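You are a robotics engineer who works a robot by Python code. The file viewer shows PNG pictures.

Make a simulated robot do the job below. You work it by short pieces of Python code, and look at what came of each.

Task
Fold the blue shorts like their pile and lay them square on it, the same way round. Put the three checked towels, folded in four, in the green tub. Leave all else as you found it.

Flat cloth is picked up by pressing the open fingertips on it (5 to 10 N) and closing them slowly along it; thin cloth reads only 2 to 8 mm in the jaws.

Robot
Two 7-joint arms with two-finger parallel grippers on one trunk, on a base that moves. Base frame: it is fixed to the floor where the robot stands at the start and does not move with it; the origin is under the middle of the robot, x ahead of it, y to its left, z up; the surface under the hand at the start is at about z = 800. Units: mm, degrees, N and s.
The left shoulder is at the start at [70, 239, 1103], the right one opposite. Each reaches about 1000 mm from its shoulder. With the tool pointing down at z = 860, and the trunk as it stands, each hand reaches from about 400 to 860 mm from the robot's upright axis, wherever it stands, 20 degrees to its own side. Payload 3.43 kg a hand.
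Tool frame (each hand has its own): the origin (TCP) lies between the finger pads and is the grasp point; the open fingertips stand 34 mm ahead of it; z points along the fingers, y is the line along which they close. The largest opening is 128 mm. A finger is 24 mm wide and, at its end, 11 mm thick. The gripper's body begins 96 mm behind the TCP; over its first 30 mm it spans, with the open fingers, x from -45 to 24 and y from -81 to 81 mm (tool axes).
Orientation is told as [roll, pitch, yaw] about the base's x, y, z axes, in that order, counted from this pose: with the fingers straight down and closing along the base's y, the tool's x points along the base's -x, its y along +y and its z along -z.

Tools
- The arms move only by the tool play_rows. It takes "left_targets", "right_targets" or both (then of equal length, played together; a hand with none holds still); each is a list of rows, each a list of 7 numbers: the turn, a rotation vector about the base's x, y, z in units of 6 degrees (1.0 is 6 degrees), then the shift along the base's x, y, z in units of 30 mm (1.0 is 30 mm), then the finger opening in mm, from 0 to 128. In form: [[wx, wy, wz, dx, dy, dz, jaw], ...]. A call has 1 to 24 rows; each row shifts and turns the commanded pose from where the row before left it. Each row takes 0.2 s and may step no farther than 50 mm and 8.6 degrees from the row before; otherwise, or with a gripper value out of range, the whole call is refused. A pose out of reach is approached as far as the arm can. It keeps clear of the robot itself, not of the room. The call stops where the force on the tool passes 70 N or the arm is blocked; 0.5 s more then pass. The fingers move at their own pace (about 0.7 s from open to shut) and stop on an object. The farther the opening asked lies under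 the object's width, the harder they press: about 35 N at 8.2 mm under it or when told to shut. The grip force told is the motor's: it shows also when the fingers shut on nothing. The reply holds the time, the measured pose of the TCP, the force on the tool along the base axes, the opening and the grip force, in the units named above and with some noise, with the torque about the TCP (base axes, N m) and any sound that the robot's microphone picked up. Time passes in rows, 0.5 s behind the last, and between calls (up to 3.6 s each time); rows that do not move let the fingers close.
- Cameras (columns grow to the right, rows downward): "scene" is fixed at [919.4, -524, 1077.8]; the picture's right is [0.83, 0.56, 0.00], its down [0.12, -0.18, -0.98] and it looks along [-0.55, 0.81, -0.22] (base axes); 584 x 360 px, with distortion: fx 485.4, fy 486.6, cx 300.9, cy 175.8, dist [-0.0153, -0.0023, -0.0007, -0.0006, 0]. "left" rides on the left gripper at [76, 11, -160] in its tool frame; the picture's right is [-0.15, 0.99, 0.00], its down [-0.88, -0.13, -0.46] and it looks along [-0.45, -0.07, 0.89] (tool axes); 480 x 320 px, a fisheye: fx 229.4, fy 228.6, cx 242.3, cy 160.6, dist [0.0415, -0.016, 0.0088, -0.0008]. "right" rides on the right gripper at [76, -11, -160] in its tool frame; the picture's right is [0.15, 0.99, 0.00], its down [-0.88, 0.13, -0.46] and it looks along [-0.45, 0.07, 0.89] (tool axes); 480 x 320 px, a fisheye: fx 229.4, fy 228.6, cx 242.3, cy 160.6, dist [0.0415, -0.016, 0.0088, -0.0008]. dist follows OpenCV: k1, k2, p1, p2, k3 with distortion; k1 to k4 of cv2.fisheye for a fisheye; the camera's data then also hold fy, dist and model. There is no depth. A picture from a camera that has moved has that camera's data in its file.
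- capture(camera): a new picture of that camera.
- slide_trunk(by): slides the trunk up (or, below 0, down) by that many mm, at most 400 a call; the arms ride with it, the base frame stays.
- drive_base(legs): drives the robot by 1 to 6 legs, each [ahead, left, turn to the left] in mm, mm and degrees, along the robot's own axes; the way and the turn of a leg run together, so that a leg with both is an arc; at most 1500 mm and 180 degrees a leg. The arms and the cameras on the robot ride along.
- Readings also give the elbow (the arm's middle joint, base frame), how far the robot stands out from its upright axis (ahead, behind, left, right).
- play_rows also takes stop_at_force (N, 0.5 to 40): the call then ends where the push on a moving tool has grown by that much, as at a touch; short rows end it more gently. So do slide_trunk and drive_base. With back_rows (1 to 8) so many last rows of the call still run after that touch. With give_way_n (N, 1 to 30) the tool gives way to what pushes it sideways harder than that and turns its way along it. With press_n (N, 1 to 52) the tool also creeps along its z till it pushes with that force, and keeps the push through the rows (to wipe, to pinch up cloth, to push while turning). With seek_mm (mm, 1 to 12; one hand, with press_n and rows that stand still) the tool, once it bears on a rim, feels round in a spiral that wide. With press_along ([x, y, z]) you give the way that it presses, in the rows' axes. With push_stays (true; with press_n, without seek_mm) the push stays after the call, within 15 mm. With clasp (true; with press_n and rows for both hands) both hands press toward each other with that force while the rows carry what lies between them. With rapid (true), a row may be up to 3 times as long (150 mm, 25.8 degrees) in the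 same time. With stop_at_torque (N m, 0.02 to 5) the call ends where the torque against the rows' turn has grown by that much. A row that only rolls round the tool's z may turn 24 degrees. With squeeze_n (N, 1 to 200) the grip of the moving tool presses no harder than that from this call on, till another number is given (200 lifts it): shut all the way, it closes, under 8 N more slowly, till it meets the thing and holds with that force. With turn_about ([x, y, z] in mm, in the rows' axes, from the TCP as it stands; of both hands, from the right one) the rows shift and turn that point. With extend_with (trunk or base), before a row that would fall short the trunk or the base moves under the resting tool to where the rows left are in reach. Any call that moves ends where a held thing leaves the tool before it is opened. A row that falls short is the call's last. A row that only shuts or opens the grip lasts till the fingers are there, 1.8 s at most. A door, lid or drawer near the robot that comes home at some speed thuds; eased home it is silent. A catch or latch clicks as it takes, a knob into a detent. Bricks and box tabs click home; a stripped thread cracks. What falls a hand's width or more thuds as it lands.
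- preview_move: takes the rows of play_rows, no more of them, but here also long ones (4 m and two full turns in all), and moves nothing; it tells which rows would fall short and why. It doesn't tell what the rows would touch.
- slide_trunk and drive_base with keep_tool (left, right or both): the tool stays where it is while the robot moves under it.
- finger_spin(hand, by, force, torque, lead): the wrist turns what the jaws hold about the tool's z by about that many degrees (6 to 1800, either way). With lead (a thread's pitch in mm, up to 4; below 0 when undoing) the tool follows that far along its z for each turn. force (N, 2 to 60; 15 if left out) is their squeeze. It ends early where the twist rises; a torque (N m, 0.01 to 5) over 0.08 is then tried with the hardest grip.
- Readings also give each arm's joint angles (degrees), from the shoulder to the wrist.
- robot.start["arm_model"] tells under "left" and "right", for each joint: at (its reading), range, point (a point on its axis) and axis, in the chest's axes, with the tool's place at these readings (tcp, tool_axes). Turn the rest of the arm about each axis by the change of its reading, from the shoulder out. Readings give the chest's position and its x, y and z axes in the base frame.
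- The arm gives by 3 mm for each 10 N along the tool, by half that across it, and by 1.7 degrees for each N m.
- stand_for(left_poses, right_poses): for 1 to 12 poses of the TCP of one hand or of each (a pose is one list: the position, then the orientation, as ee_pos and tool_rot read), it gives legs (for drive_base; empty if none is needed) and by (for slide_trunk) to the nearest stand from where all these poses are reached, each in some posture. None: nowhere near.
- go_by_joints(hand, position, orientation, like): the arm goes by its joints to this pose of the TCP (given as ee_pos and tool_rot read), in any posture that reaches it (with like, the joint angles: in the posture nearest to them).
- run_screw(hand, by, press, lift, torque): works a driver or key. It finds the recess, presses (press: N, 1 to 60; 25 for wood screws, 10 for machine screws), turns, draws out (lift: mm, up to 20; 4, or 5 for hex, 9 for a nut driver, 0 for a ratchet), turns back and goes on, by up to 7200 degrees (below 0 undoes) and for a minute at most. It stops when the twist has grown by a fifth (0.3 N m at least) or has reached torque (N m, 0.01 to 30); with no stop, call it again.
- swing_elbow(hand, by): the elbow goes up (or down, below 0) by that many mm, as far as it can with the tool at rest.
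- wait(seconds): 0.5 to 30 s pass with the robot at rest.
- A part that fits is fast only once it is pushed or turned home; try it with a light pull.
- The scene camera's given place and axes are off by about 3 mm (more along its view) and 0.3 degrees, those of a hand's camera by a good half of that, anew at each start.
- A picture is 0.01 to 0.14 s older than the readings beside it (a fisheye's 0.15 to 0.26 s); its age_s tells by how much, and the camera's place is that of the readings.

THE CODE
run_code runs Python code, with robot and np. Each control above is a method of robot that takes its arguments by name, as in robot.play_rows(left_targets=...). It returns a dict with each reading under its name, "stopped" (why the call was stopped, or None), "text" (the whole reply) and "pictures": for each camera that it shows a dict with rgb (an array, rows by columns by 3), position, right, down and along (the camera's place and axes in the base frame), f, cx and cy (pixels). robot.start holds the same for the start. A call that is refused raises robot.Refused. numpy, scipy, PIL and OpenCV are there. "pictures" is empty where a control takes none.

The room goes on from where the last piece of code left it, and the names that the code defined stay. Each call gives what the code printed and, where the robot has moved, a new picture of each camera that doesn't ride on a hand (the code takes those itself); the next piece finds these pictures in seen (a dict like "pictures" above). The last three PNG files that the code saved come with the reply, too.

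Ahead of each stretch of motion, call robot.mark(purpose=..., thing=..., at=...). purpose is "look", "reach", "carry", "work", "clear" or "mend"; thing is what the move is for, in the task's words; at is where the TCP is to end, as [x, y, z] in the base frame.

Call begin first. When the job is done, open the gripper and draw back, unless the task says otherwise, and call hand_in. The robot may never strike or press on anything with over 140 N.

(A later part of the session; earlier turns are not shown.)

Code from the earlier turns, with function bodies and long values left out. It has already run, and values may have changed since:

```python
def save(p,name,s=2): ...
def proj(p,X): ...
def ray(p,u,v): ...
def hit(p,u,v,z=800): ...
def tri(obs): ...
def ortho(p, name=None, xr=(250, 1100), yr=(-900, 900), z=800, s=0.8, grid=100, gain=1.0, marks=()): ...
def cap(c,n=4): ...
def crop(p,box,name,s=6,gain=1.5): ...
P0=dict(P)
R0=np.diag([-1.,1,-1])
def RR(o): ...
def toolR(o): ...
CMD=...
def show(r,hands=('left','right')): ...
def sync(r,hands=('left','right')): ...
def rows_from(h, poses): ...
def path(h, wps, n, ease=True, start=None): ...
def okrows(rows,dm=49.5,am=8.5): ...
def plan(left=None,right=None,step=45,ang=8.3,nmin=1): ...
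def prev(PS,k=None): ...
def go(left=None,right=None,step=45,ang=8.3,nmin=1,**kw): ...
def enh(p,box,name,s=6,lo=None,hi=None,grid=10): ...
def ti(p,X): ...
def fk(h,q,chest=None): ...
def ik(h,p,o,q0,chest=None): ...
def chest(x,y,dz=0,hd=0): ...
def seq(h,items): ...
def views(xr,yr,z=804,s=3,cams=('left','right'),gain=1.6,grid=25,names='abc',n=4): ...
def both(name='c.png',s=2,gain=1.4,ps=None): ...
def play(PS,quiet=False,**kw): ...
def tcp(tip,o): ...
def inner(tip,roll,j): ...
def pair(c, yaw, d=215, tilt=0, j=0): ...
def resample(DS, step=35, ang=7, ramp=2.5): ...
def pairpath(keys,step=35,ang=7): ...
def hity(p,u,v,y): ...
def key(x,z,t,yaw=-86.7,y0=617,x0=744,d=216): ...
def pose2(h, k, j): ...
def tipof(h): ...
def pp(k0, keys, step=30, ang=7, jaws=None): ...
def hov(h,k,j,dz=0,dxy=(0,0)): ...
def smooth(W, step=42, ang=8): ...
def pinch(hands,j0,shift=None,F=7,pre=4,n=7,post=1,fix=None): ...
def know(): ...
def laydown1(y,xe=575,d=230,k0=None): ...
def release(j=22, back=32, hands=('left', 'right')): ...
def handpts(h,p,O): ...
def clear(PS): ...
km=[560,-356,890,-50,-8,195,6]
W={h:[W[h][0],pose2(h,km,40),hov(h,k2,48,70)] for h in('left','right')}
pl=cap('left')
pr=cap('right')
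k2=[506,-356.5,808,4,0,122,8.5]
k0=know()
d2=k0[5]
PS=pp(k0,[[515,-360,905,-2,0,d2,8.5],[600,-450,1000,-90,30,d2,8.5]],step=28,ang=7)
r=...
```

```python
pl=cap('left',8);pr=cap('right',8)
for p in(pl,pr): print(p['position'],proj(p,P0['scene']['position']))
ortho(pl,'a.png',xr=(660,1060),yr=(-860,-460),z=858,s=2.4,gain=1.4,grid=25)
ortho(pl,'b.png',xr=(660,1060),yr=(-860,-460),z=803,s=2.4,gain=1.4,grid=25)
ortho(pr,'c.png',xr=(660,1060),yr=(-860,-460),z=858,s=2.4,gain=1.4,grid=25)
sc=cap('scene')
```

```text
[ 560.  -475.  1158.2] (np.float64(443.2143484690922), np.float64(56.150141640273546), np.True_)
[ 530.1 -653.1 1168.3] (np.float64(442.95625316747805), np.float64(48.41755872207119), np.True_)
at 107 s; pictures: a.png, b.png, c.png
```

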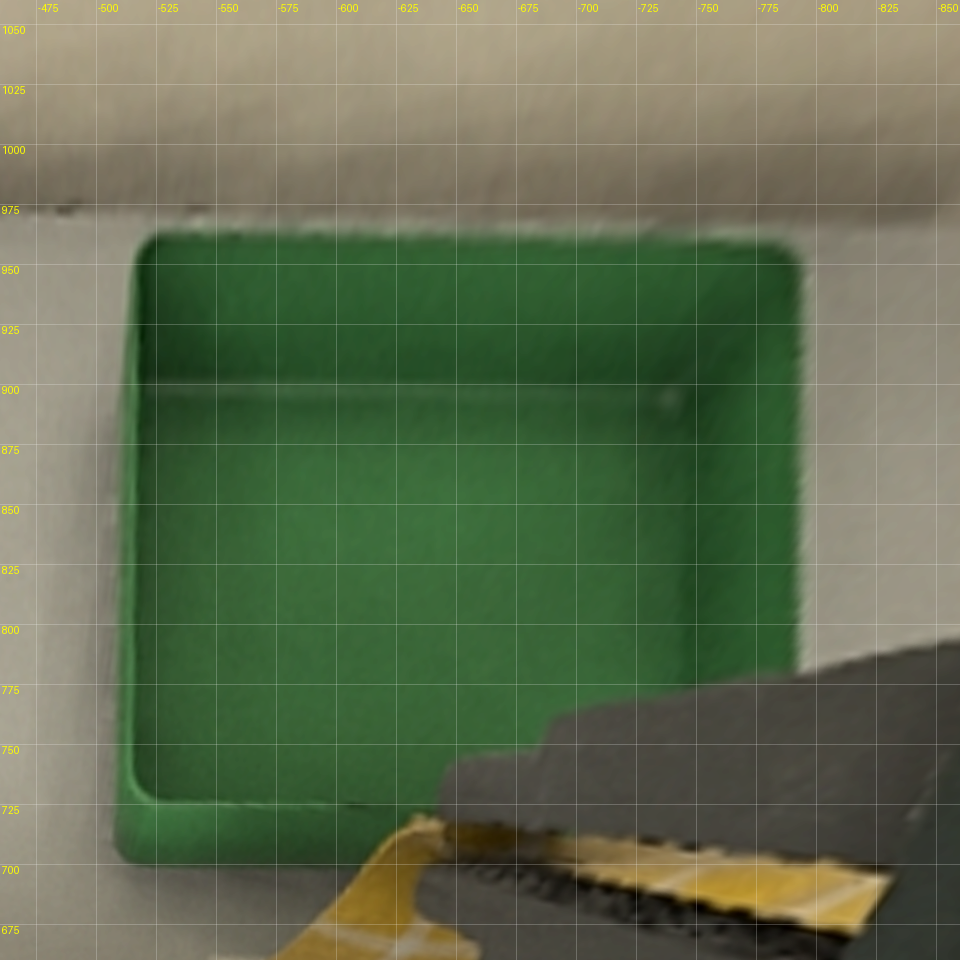

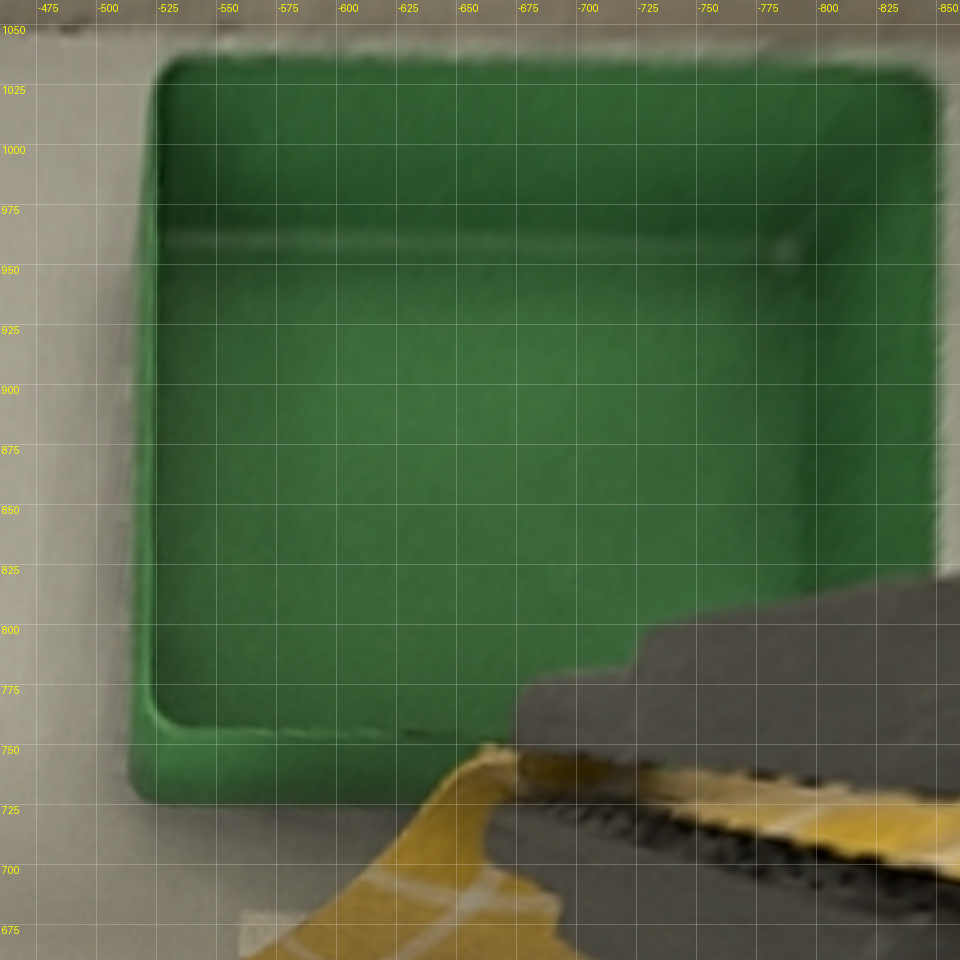

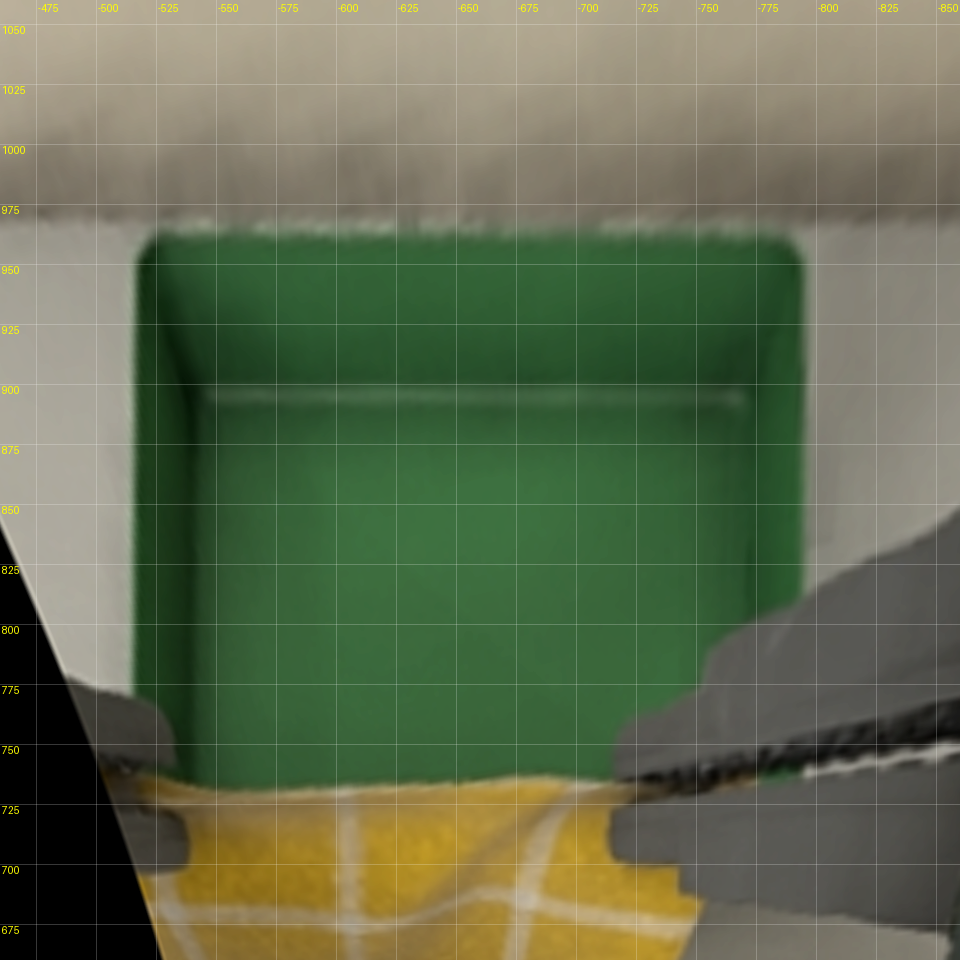

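```python
def tubpath(z0,y=-655,xe=805,lam=8.5,t0=30):
    k0=know();k0[4]=t0;k0[6]=lam;d=k0[5]
    return pp(k0,[[820,(y*3+k0[1])/4,1000,-90,36,d,lam],[xe+120,y,z0+138,-90,38,d,lam],[xe+112,y,z0+103,-90,38,d,lam],[xe+56,y,z0+56,-90,38,d,lam],[xe,y,z0+13,-90,38,d,lam]],step=24,ang=6)
PS=tubpath(804);clear(PS);prev(PS);r=play(PS)
both(gain=1.3)
pr=cap('right');ortho(pr,'a.png',xr=(700,1000),yr=(-820,-490),z=810,s=2.6,gain=1.4,grid=25)
```

```text
hand clearance [31, 31, 31, 31, 31, 30, 30, 30, 30, 30, 30, 30, 30, 30, 30, 30, 30, 30, 30, 30, 30, 30]
every row is in reach
t 112.2 stopped: None
  left [785.2, -589.1, 843.4] [38.3, -6.8, -95.5] F [0.2, 1.0, 0.0] gap 3.4 grip 7.7 q [92.0, 15.4, -104.5, 92.3, 52.1, -61.9, -2.1]
  right [784.6, -720.7, 842.9] [38.5, 6.7, -85.0] F [1.2, 1.4, -0.2] gap 3.4 grip 35.0 q [90.2, 37.3, -102.0, 102.3, -128.7, 57.5, -13.1]
at 112 s; pictures: scene, c.png, a.png
```

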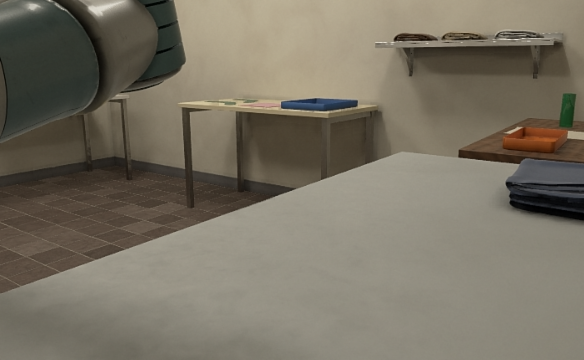

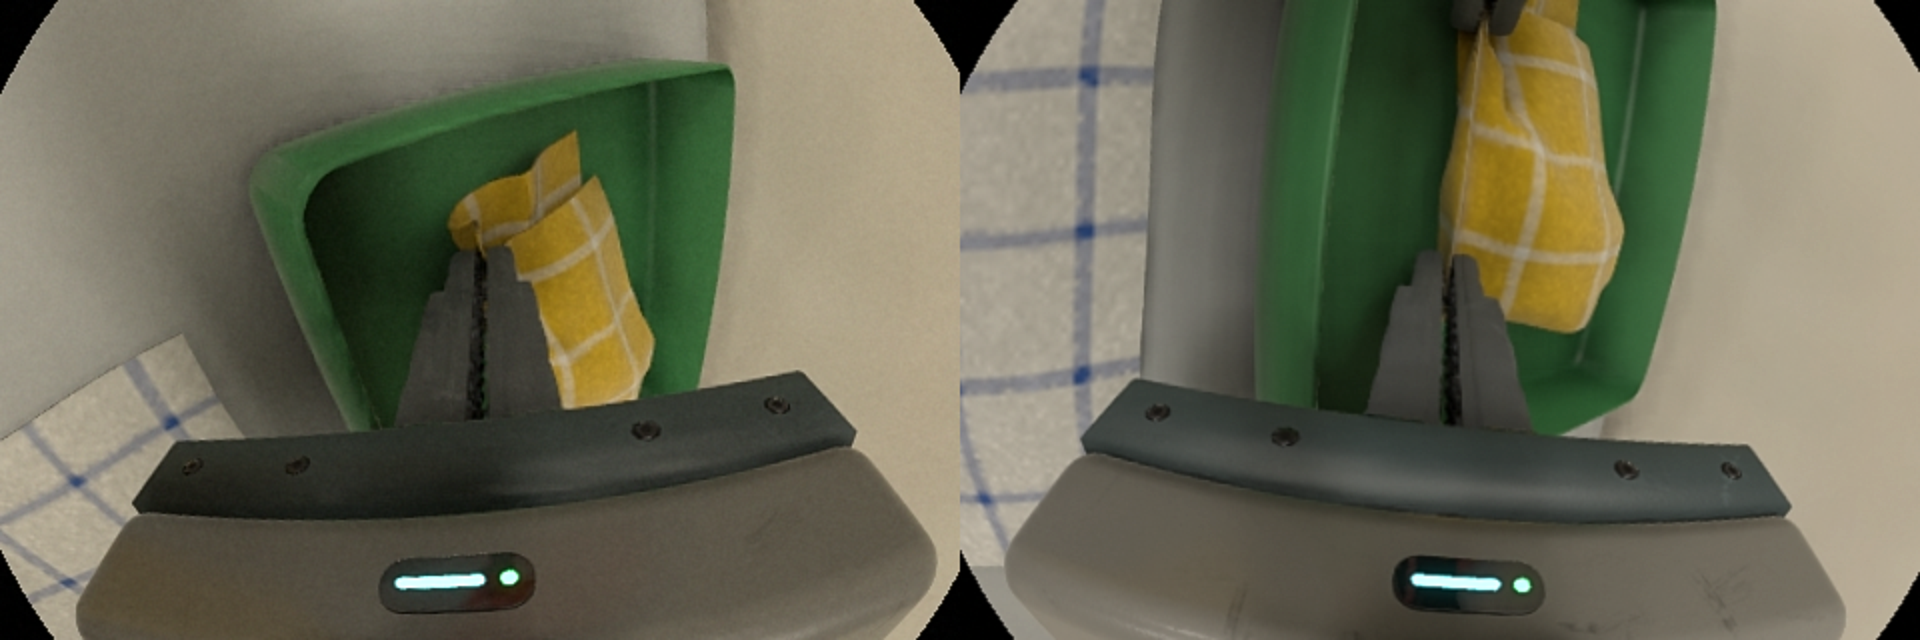

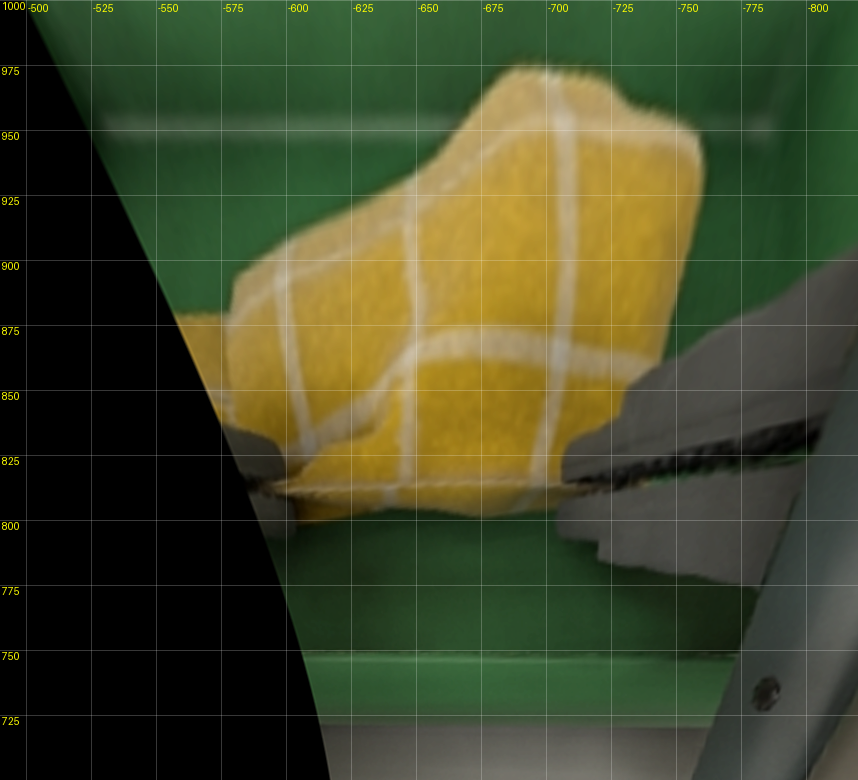

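```python
pl=cap('left',8);pr=cap('right',8)
crop(pl,(195,45,355,215),'a.png',6,1.6);crop(pr,(205,0,355,180),'b.png',6,1.4)
ortho(pl,'c.png',xr=(740,1000),yr=(-760,-490),z=810,s=3,gain=1.6,grid=25)
```

```text
at 112 s; pictures: a.png, b.png, c.png
```

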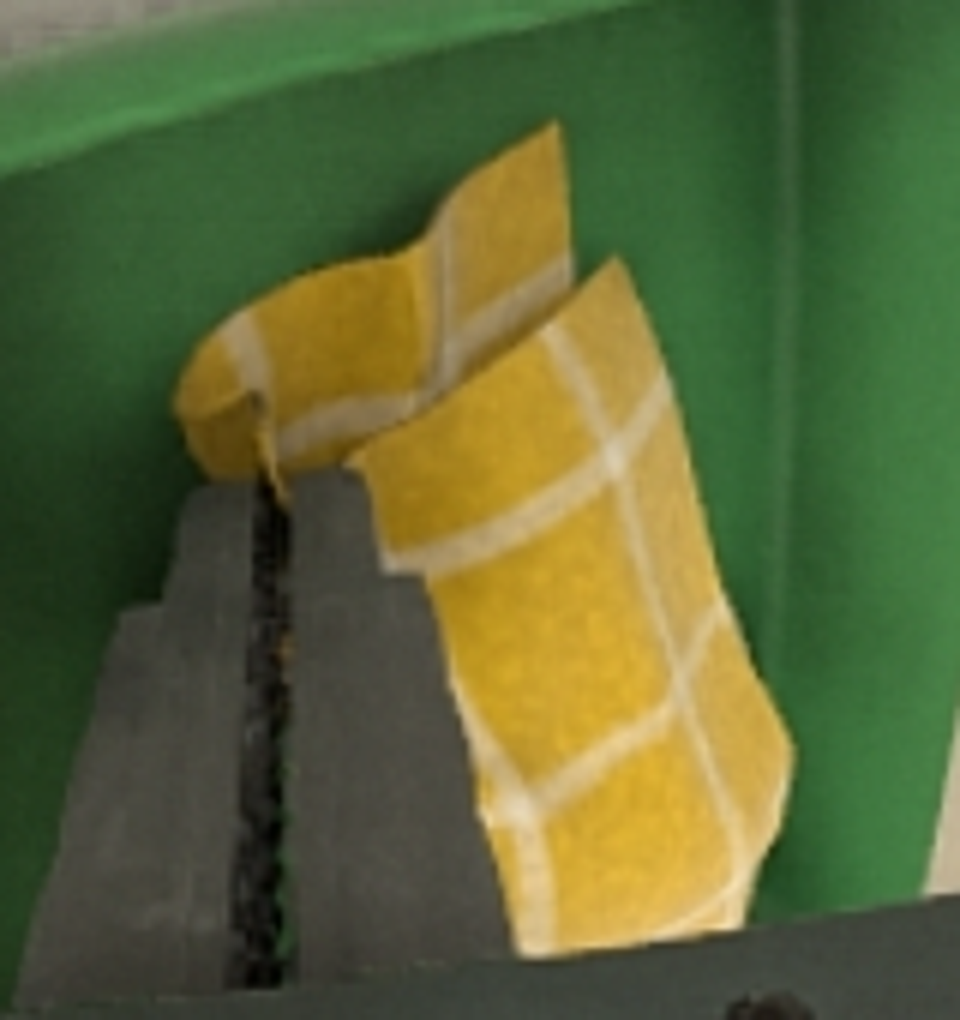

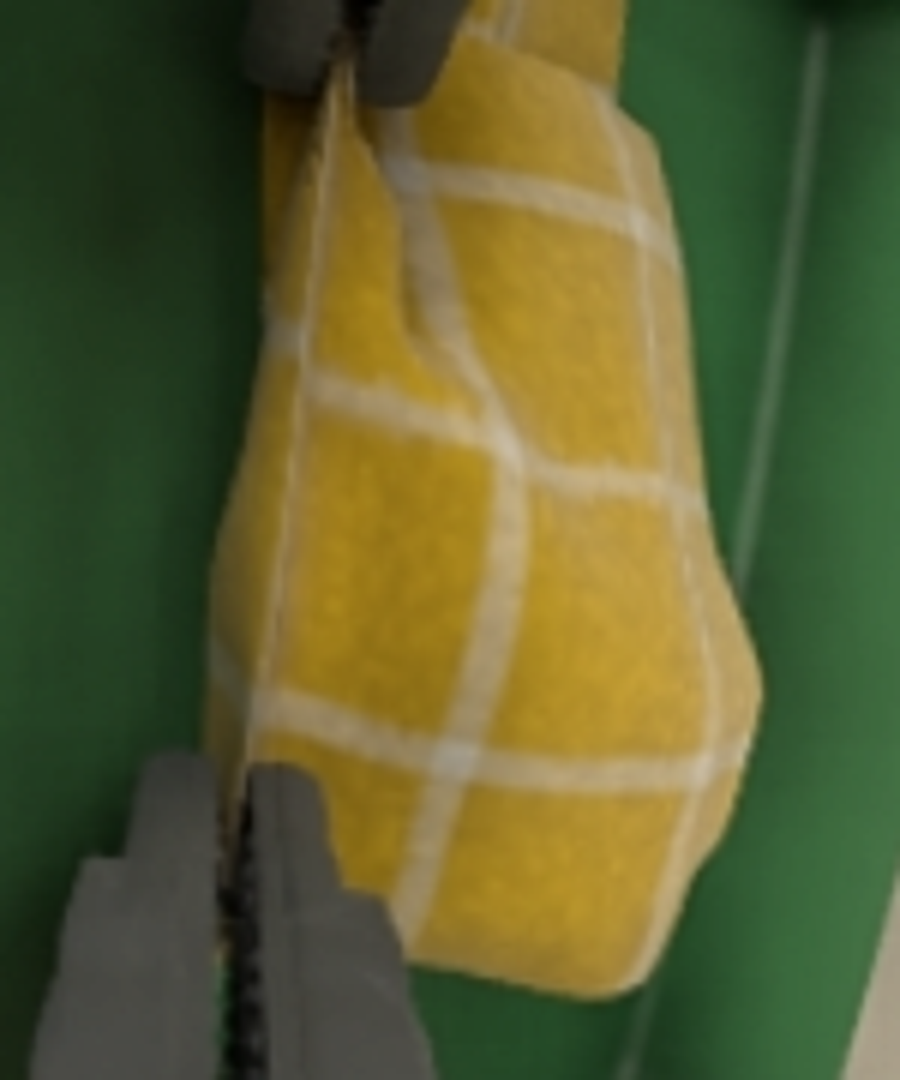

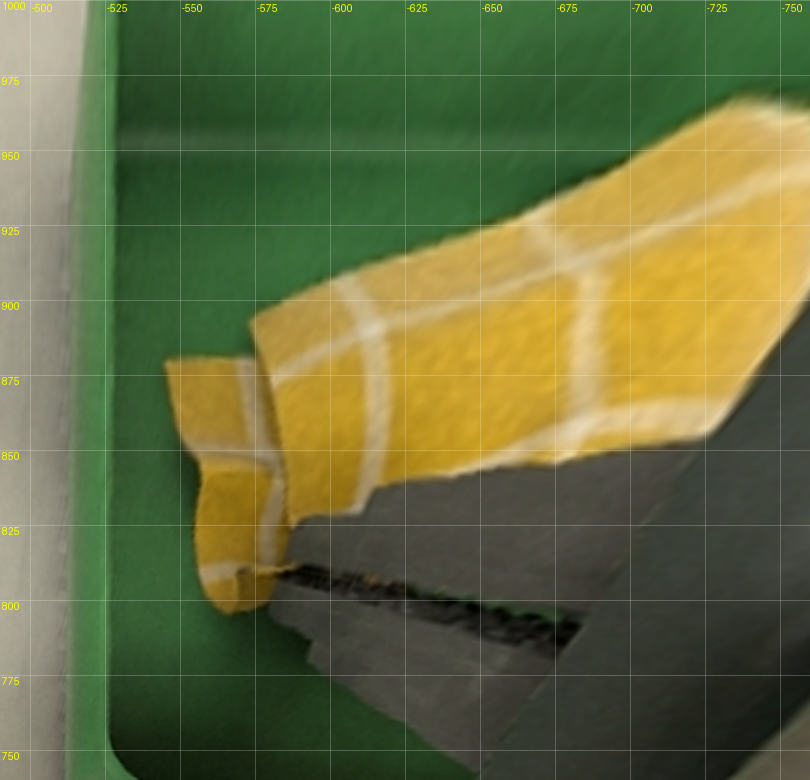

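```python
def L_(x,y): return (pl,195+x/6-.5,45+y/6-.5)
def R_(x,y): return (pr,205+x/6-.5,0+y/6-.5)
for a,b in [((613,460),(645,215)),((680,690),(678,490)),((742,870),(710,768)),((530,808),(512,455)),((545,325),(595,92)),((793,755),(762,690)),((617,257),(650,130)),((665,380),(680,262))]:
    X,e=tri([L_(*a),R_(*b)]);print(X.round(),np.round(e,1))
print(tipof('left'),tipof('right'))
```

```text
[ 873. -603.  824.] [0.3 0.3]
[ 878. -650.  837.] [0.5 0.5]
[ 885. -697.  849.] [0.5 0.5]
[ 835. -652.  835.] [0.3 0.3]
[ 871. -579.  812.] [0. 0.]
[ 909. -683.  844.] [0. 0.]
[ 899. -576.  805.] [0.4 0.4]
[ 905. -602.  811.] [0.1 0.1]
[ 805.87266789 -594.26446522  816.9053005 ] [ 805.41438554 -715.76266472  816.47304265]
at 112 s; pictures: none, as the robot has not moved
```

```python
robot.mark(purpose='mend',thing='yellow towel: lay it in the tub again without the hump',at=[785,-655,845])
k0=know();k0[4]=38;k0[6]=8.5;d=k0[5]
PS=pp(k0,[[835,-655,880,-90,38,d,8.5],[870,-655,965,-90,38,d,8.5]],step=26);r=play(PS)
pl=cap('left',8);pr=cap('right',8)
crop(pl,(130,45,330,215),'a.png',5,1.6);crop(pr,(130,0,330,180),'b.png',5,1.4);both(ps=(pl,pr),gain=1.3)
```

```text
t 114.4 stopped: None
  left [848.8, -589.6, 991.8] [38.2, -6.6, -94.9] F [0.0, 1.7, -0.7] gap 3.4 grip 7.3 q [102.7, 12.3, -99.3, 77.7, 70.7, -63.5, -19.8]
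  right [849.3, -720.6, 991.2] [38.4, 6.7, -84.4] F [-0.3, -0.1, -1.4] gap 3.4 grip 34.9 q [101.9, 32.9, -97.7, 88.0, -108.1, 60.7, -31.1]
at 116 s; pictures: scene, a.png, b.png, c.png
```

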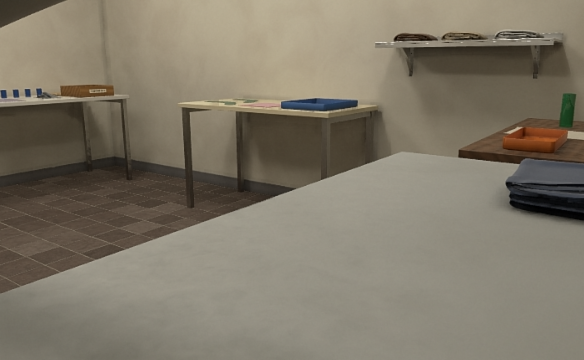

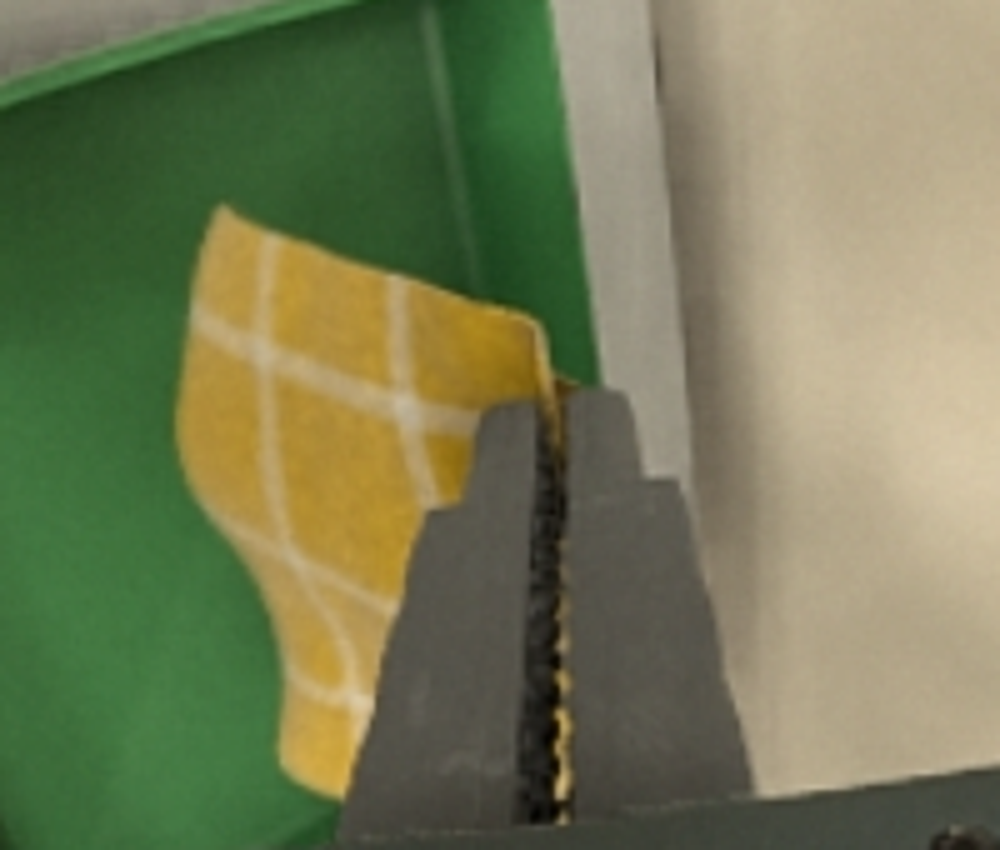

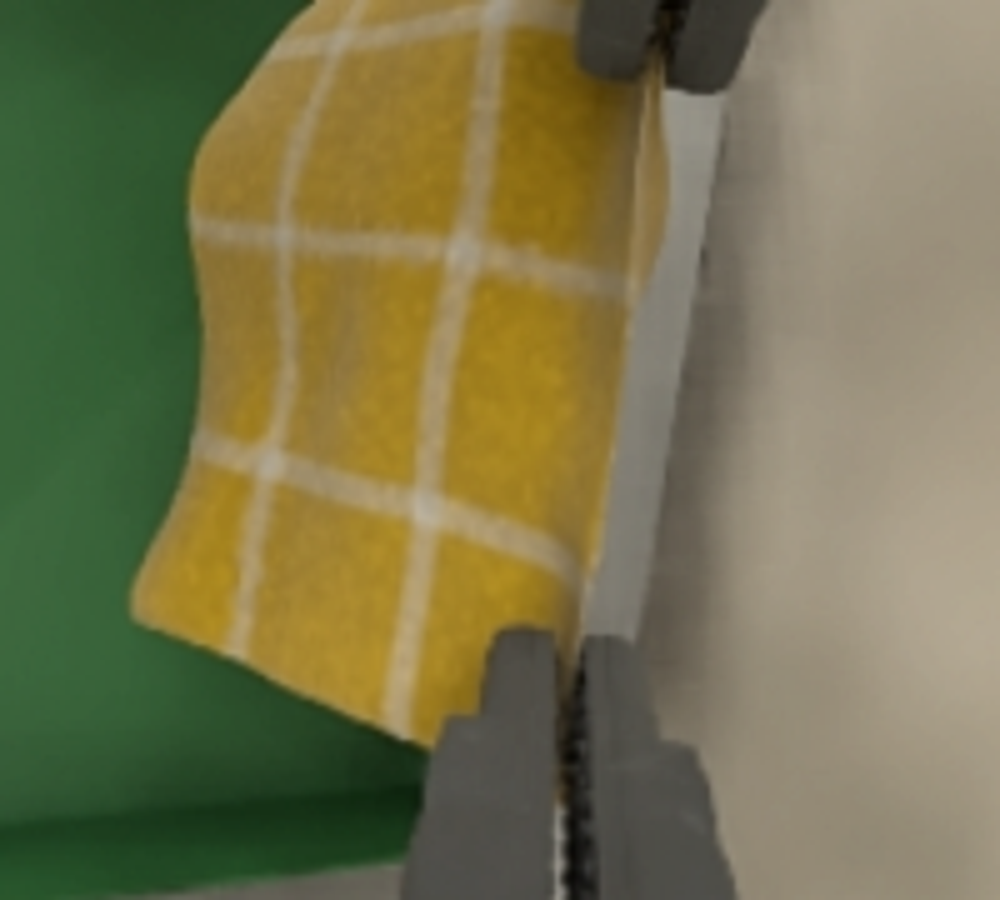

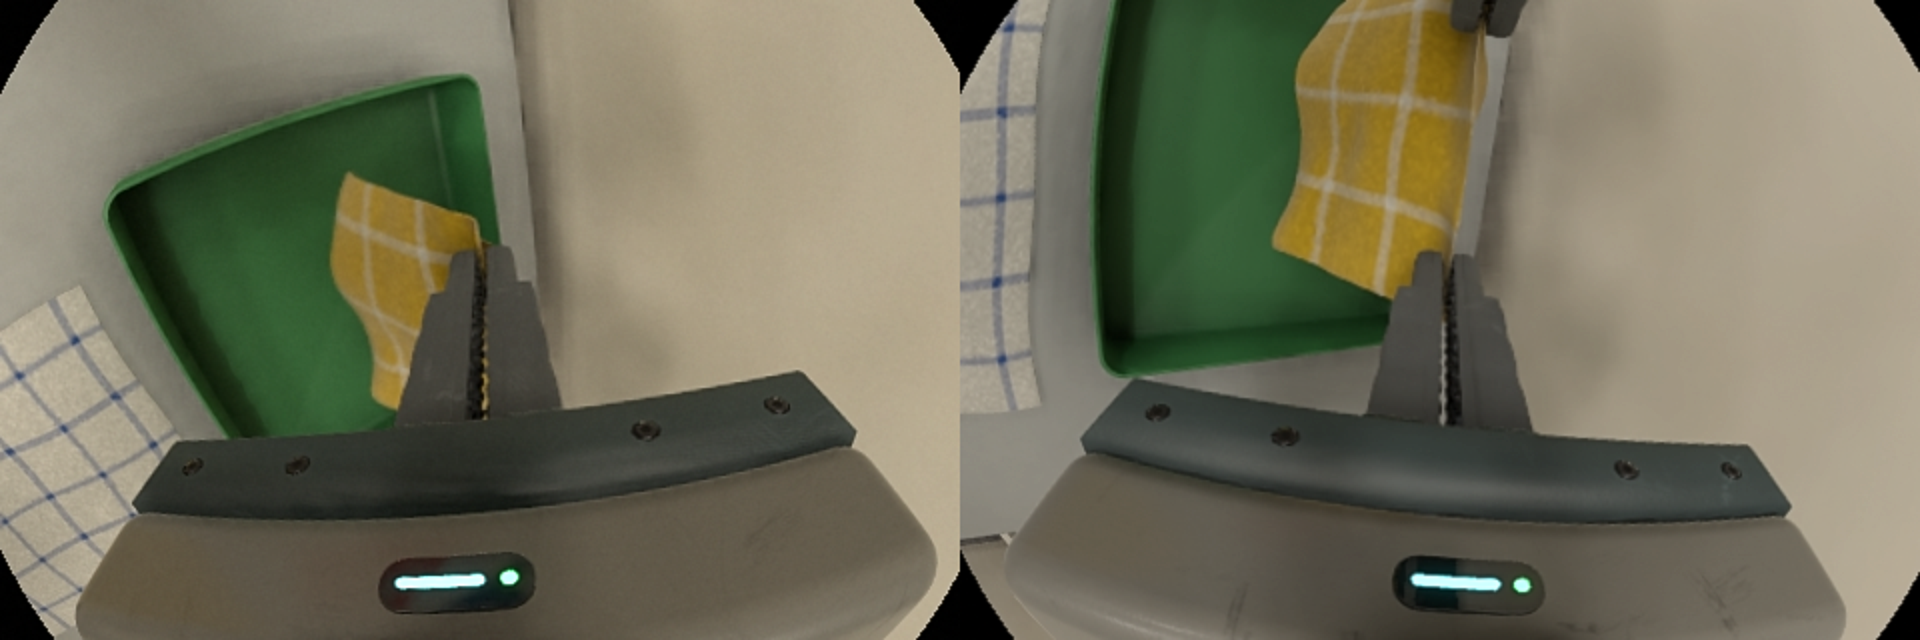

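```python
def L_(x,y): return (pl,130+x/5-.5,45+y/5-.5)
def R_(x,y): return (pr,130+x/5-.5,0+y/5-.5)
for nm,a,b in [('c1',(262,355),(340,40)),('c2',(292,562),(285,235)),('c3',(360,707),(270,465)),('m1',(403,408),(495,12)),('e1',(193,320),(275,55)),('e2',(215,522),(192,228)),('e3',(285,685),(198,443)),('corner',(280,765),(133,610))]:
    X,e=tri([L_(*a),R_(*b)]);print(nm,X.round(),np.round(e,1))
print(tipof('left'),tipof('right'))
for z in(850,840):print(hit(pl,*L_(222,205)[1:],z))
```

```text
c1 [ 851. -585.  881.] [0.2 0.2]
c2 [ 841. -633.  889.] [0.8 0.8]
c3 [ 845. -682.  889.] [0.1 0.1]
m1 [ 858. -587.  930.] [0.2 0.2]
e1 [ 849. -582.  849.] [1.2 1.2]
e2 [ 833. -630.  858.] [0.6 0.6]
e3 [ 834. -679.  869.] [1.2 1.2]
corner [ 830. -722.  847.] [1.2 1.2]
[ 869.48672488 -594.45576394  965.2579396 ] [ 870.01487014 -715.44522204  964.73639444]
[ 862.43912856 -556.20937161  850.        ]
[ 866.04667131 -558.66048418  840.        ]
at 116 s; pictures: none, as the robot has not moved
```

```python
def rimpath(z0,t0,y=-655,xe=808,lam=8.5,first=None):
    k0=know();k0[4]=t0;k0[6]=lam;d=k0[5]
    K=(first or [])+[[965,y,1003,-90,52,d,lam],[1012,y,990,-90,55,d,lam],[1008,y,945,-90,55,d,lam],[960,y,902,-90,53,d,lam],[900,y,872,-90,48,d,lam],[852,y,max(840,z0+26),-90,44,d,lam],[xe,y,z0+13,-90,41,d,lam]]
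    return pp(k0,K,step=24,ang=6)
PS=rimpath(804,38,first=[[900,-655,998,-90,45,d,8.5]]);print(len(PS['left']));prev(PS)
```

```text
20
every row is in reach
at 116 s; pictures: scene
```

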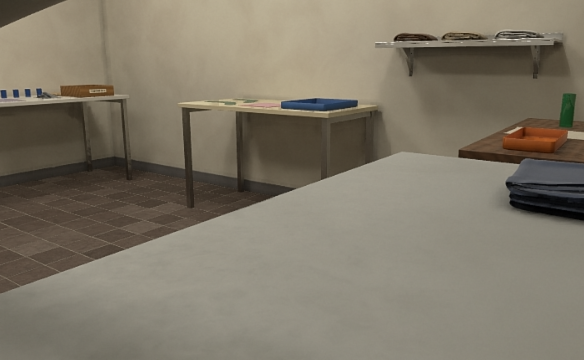

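```python
tx=[(p+34*(O.as_matrix()@R0)[:,2]) for p,O,j in PS['left']];print(np.round(tx)[:,[0,2]].tolist())
i=[k for k in range(len(tx)) if tx[k][2]<900][0]
r=play({h:PS[h][:i+1] for h in PS});both('a.png',gain=1.3)
r=play({h:PS[h][i+1:] for h in PS})
pl=cap('left',4);pr=cap('right',4);both(ps=(pl,pr),gain=1.3)
ortho(pr,'b.png',xr=(700,1000),yr=(-820,-490),z=812,s=2.6,gain=1.4,grid=25)
```

```text
[[875.0, 975.0], [887.0, 991.0], [911.0, 1000.0], [935.0, 1002.0], [959.0, 1003.0], [983.0, 1001.0], [1006.0, 995.0], [1011.0, 975.0], [1009.0, 951.0], [1000.0, 930.0], [981.0, 915.0], [961.0, 902.0], [939.0, 891.0], [917.0, 881.0], [896.0, 869.0], [875.0, 855.0], [855.0, 842.0], [834.0, 830.0], [816.0, 821.0], [808.0, 817.0]]
t 119.8 stopped: None
  left [913.0, -588.9, 911.4] [51.8, -5.4, -97.0] F [0.2, 2.0, -0.3] gap 3.2 grip 6.8 q [93.8, 10.3, -104.1, 72.1, 47.4, -51.0, -10.6]
  right [913.1, -720.6, 911.9] [51.7, 5.5, -83.5] F [0.7, 0.7, -0.6] gap 3.4 grip 34.9 q [91.3, 30.7, -98.8, 82.5, -132.5, 47.5, -21.4]
t 121.8 stopped: None
  left [785.5, -589.5, 842.4] [41.5, -6.2, -95.3] F [0.1, 2.1, -0.2] gap 3.4 grip 7.1 q [91.3, 15.4, -104.9, 93.9, 46.9, -63.2, 1.3]
  right [785.8, -720.3, 843.4] [41.2, 6.2, -84.4] F [0.7, 0.5, -0.1] gap 3.4 grip 35.5 q [88.5, 37.8, -100.7, 103.5, -133.2, 58.1, -11.9]
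at 122 s; pictures: scene, a.png, c.png, b.png
```

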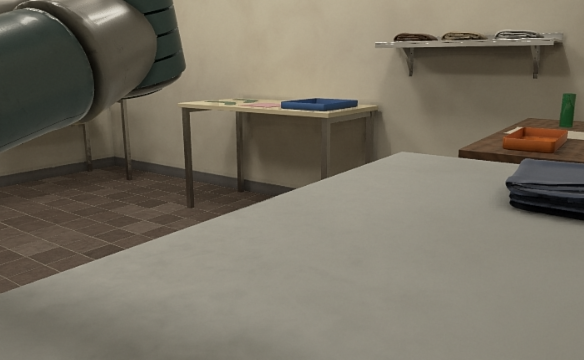

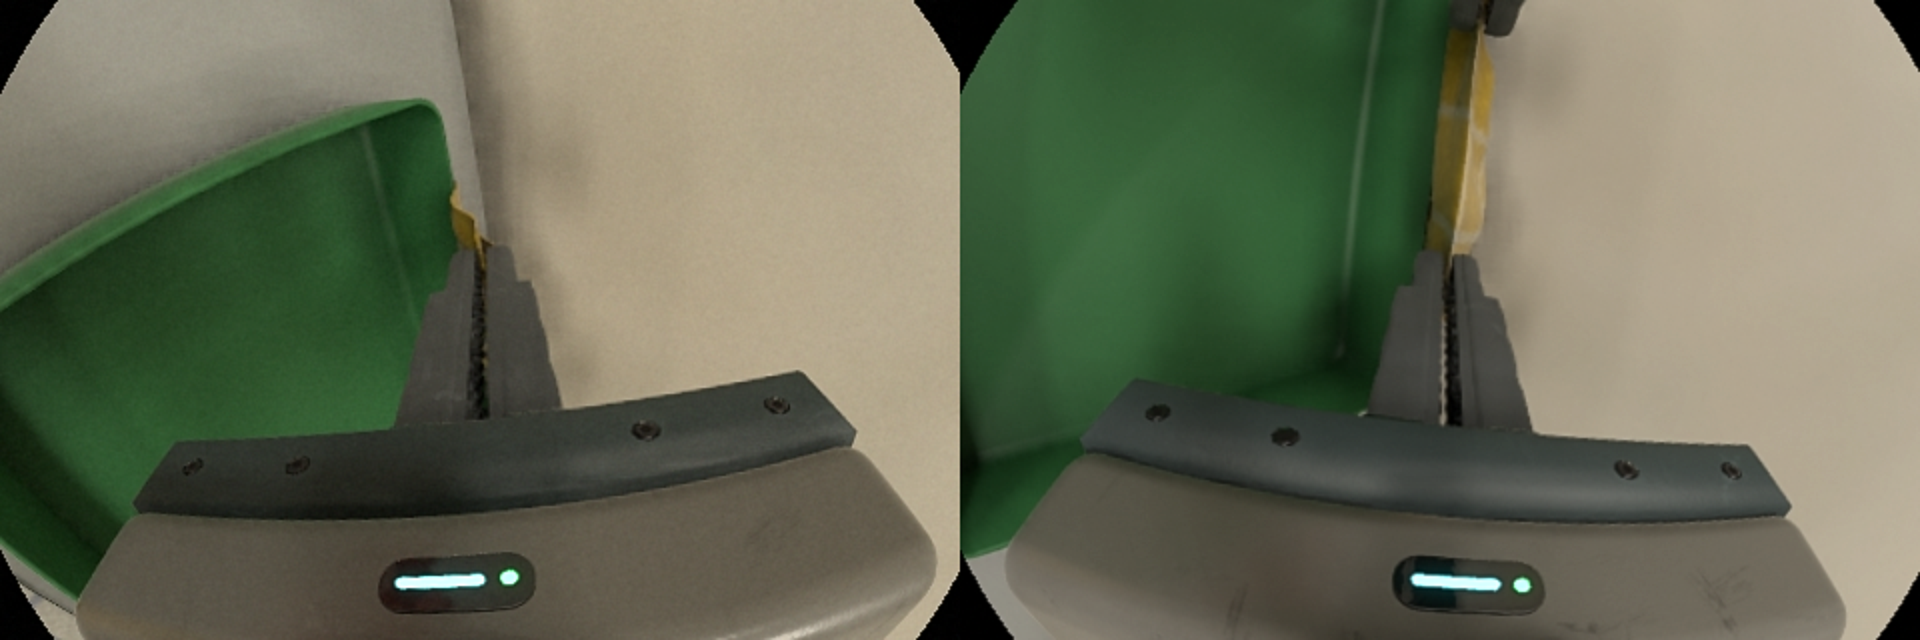

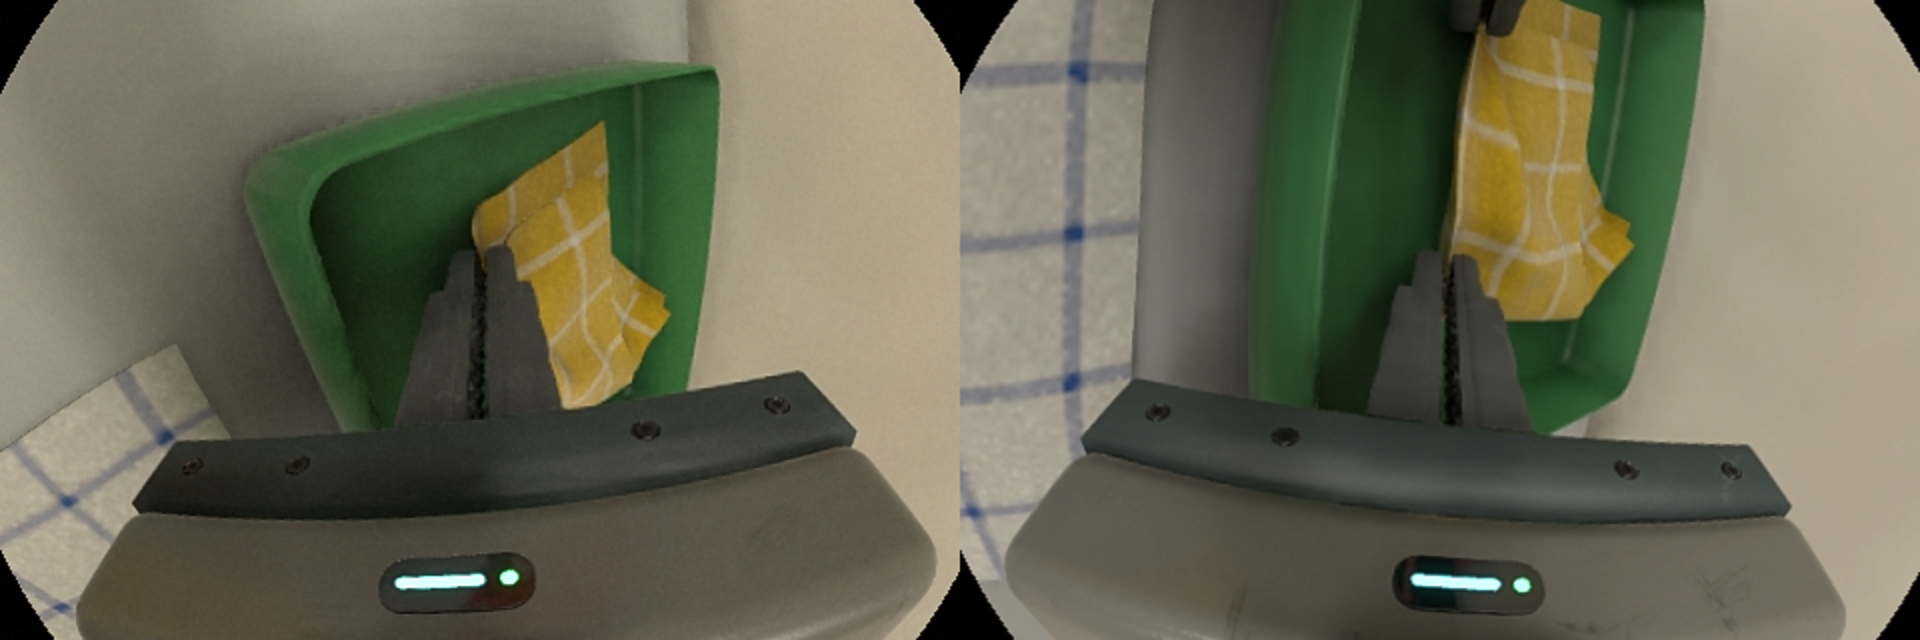

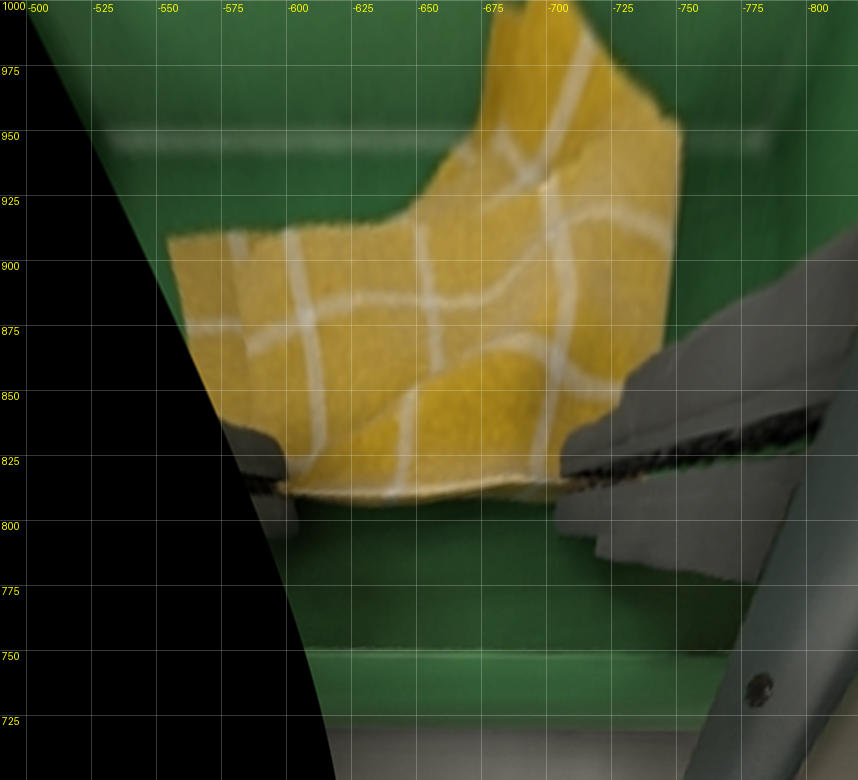

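```python
robot.mark(purpose='mend',thing='yellow towel: take it by a corner to spread and refold it',at=[885,-560,845])
W=release(j=20,back=24)
r=play(plan(left=W['left'][:1],right=W['right'][:1],nmin=2),quiet=True)
def P_(tip,o,j): return (tcp(tip,o),o,j)
W={'left':[P_([778,-594,850],[38,-6,-95],26),P_([800,-585,900],[22,0,-90],36),P_([870,-562,900],[14,0,-90],40)],
   'right':[P_([778,-716,850],[38,6,-85],26),P_([760,-735,915],[25,6,-85],40),P_([680,-760,960],[10,0,-70],60)]}
PS=smooth(W,step=30);clear(PS);prev(PS);r=play(PS)
pl=cap('left',8);pr=cap('right',8);both(ps=(pl,pr),gain=1.3)
ortho(pl,'a.png',xr=(740,1000),yr=(-780,-490),z=806,s=3.4,gain=1.6,grid=25)
ortho(pr,'b.png',xr=(740,1000),yr=(-780,-490),z=806,s=3.4,gain=1.6,grid=25)
```

```text
hand clearance [27, 26, 25, 27, 34, 62, 100, 117, 129]
every row is in reach
t 125.9 stopped: None
  left [862.6, -562.4, 933.4] [14.1, -0.3, -90.2] F [-0.5, 0.5, 0.0] gap 39.4 grip 0.1 q [97.1, 0.9, -95.5, 44.6, 89.1, -80.6, -46.1]
  right [674.3, -762.1, 992.4] [10.0, 0.3, -70.1] F [0.7, 0.3, -0.2] gap 60.5 grip 0.1 q [107.3, 40.0, -95.7, 101.8, -82.7, 84.9, -48.1]
at 126 s; pictures: scene, c.png, a.png, b.png
```

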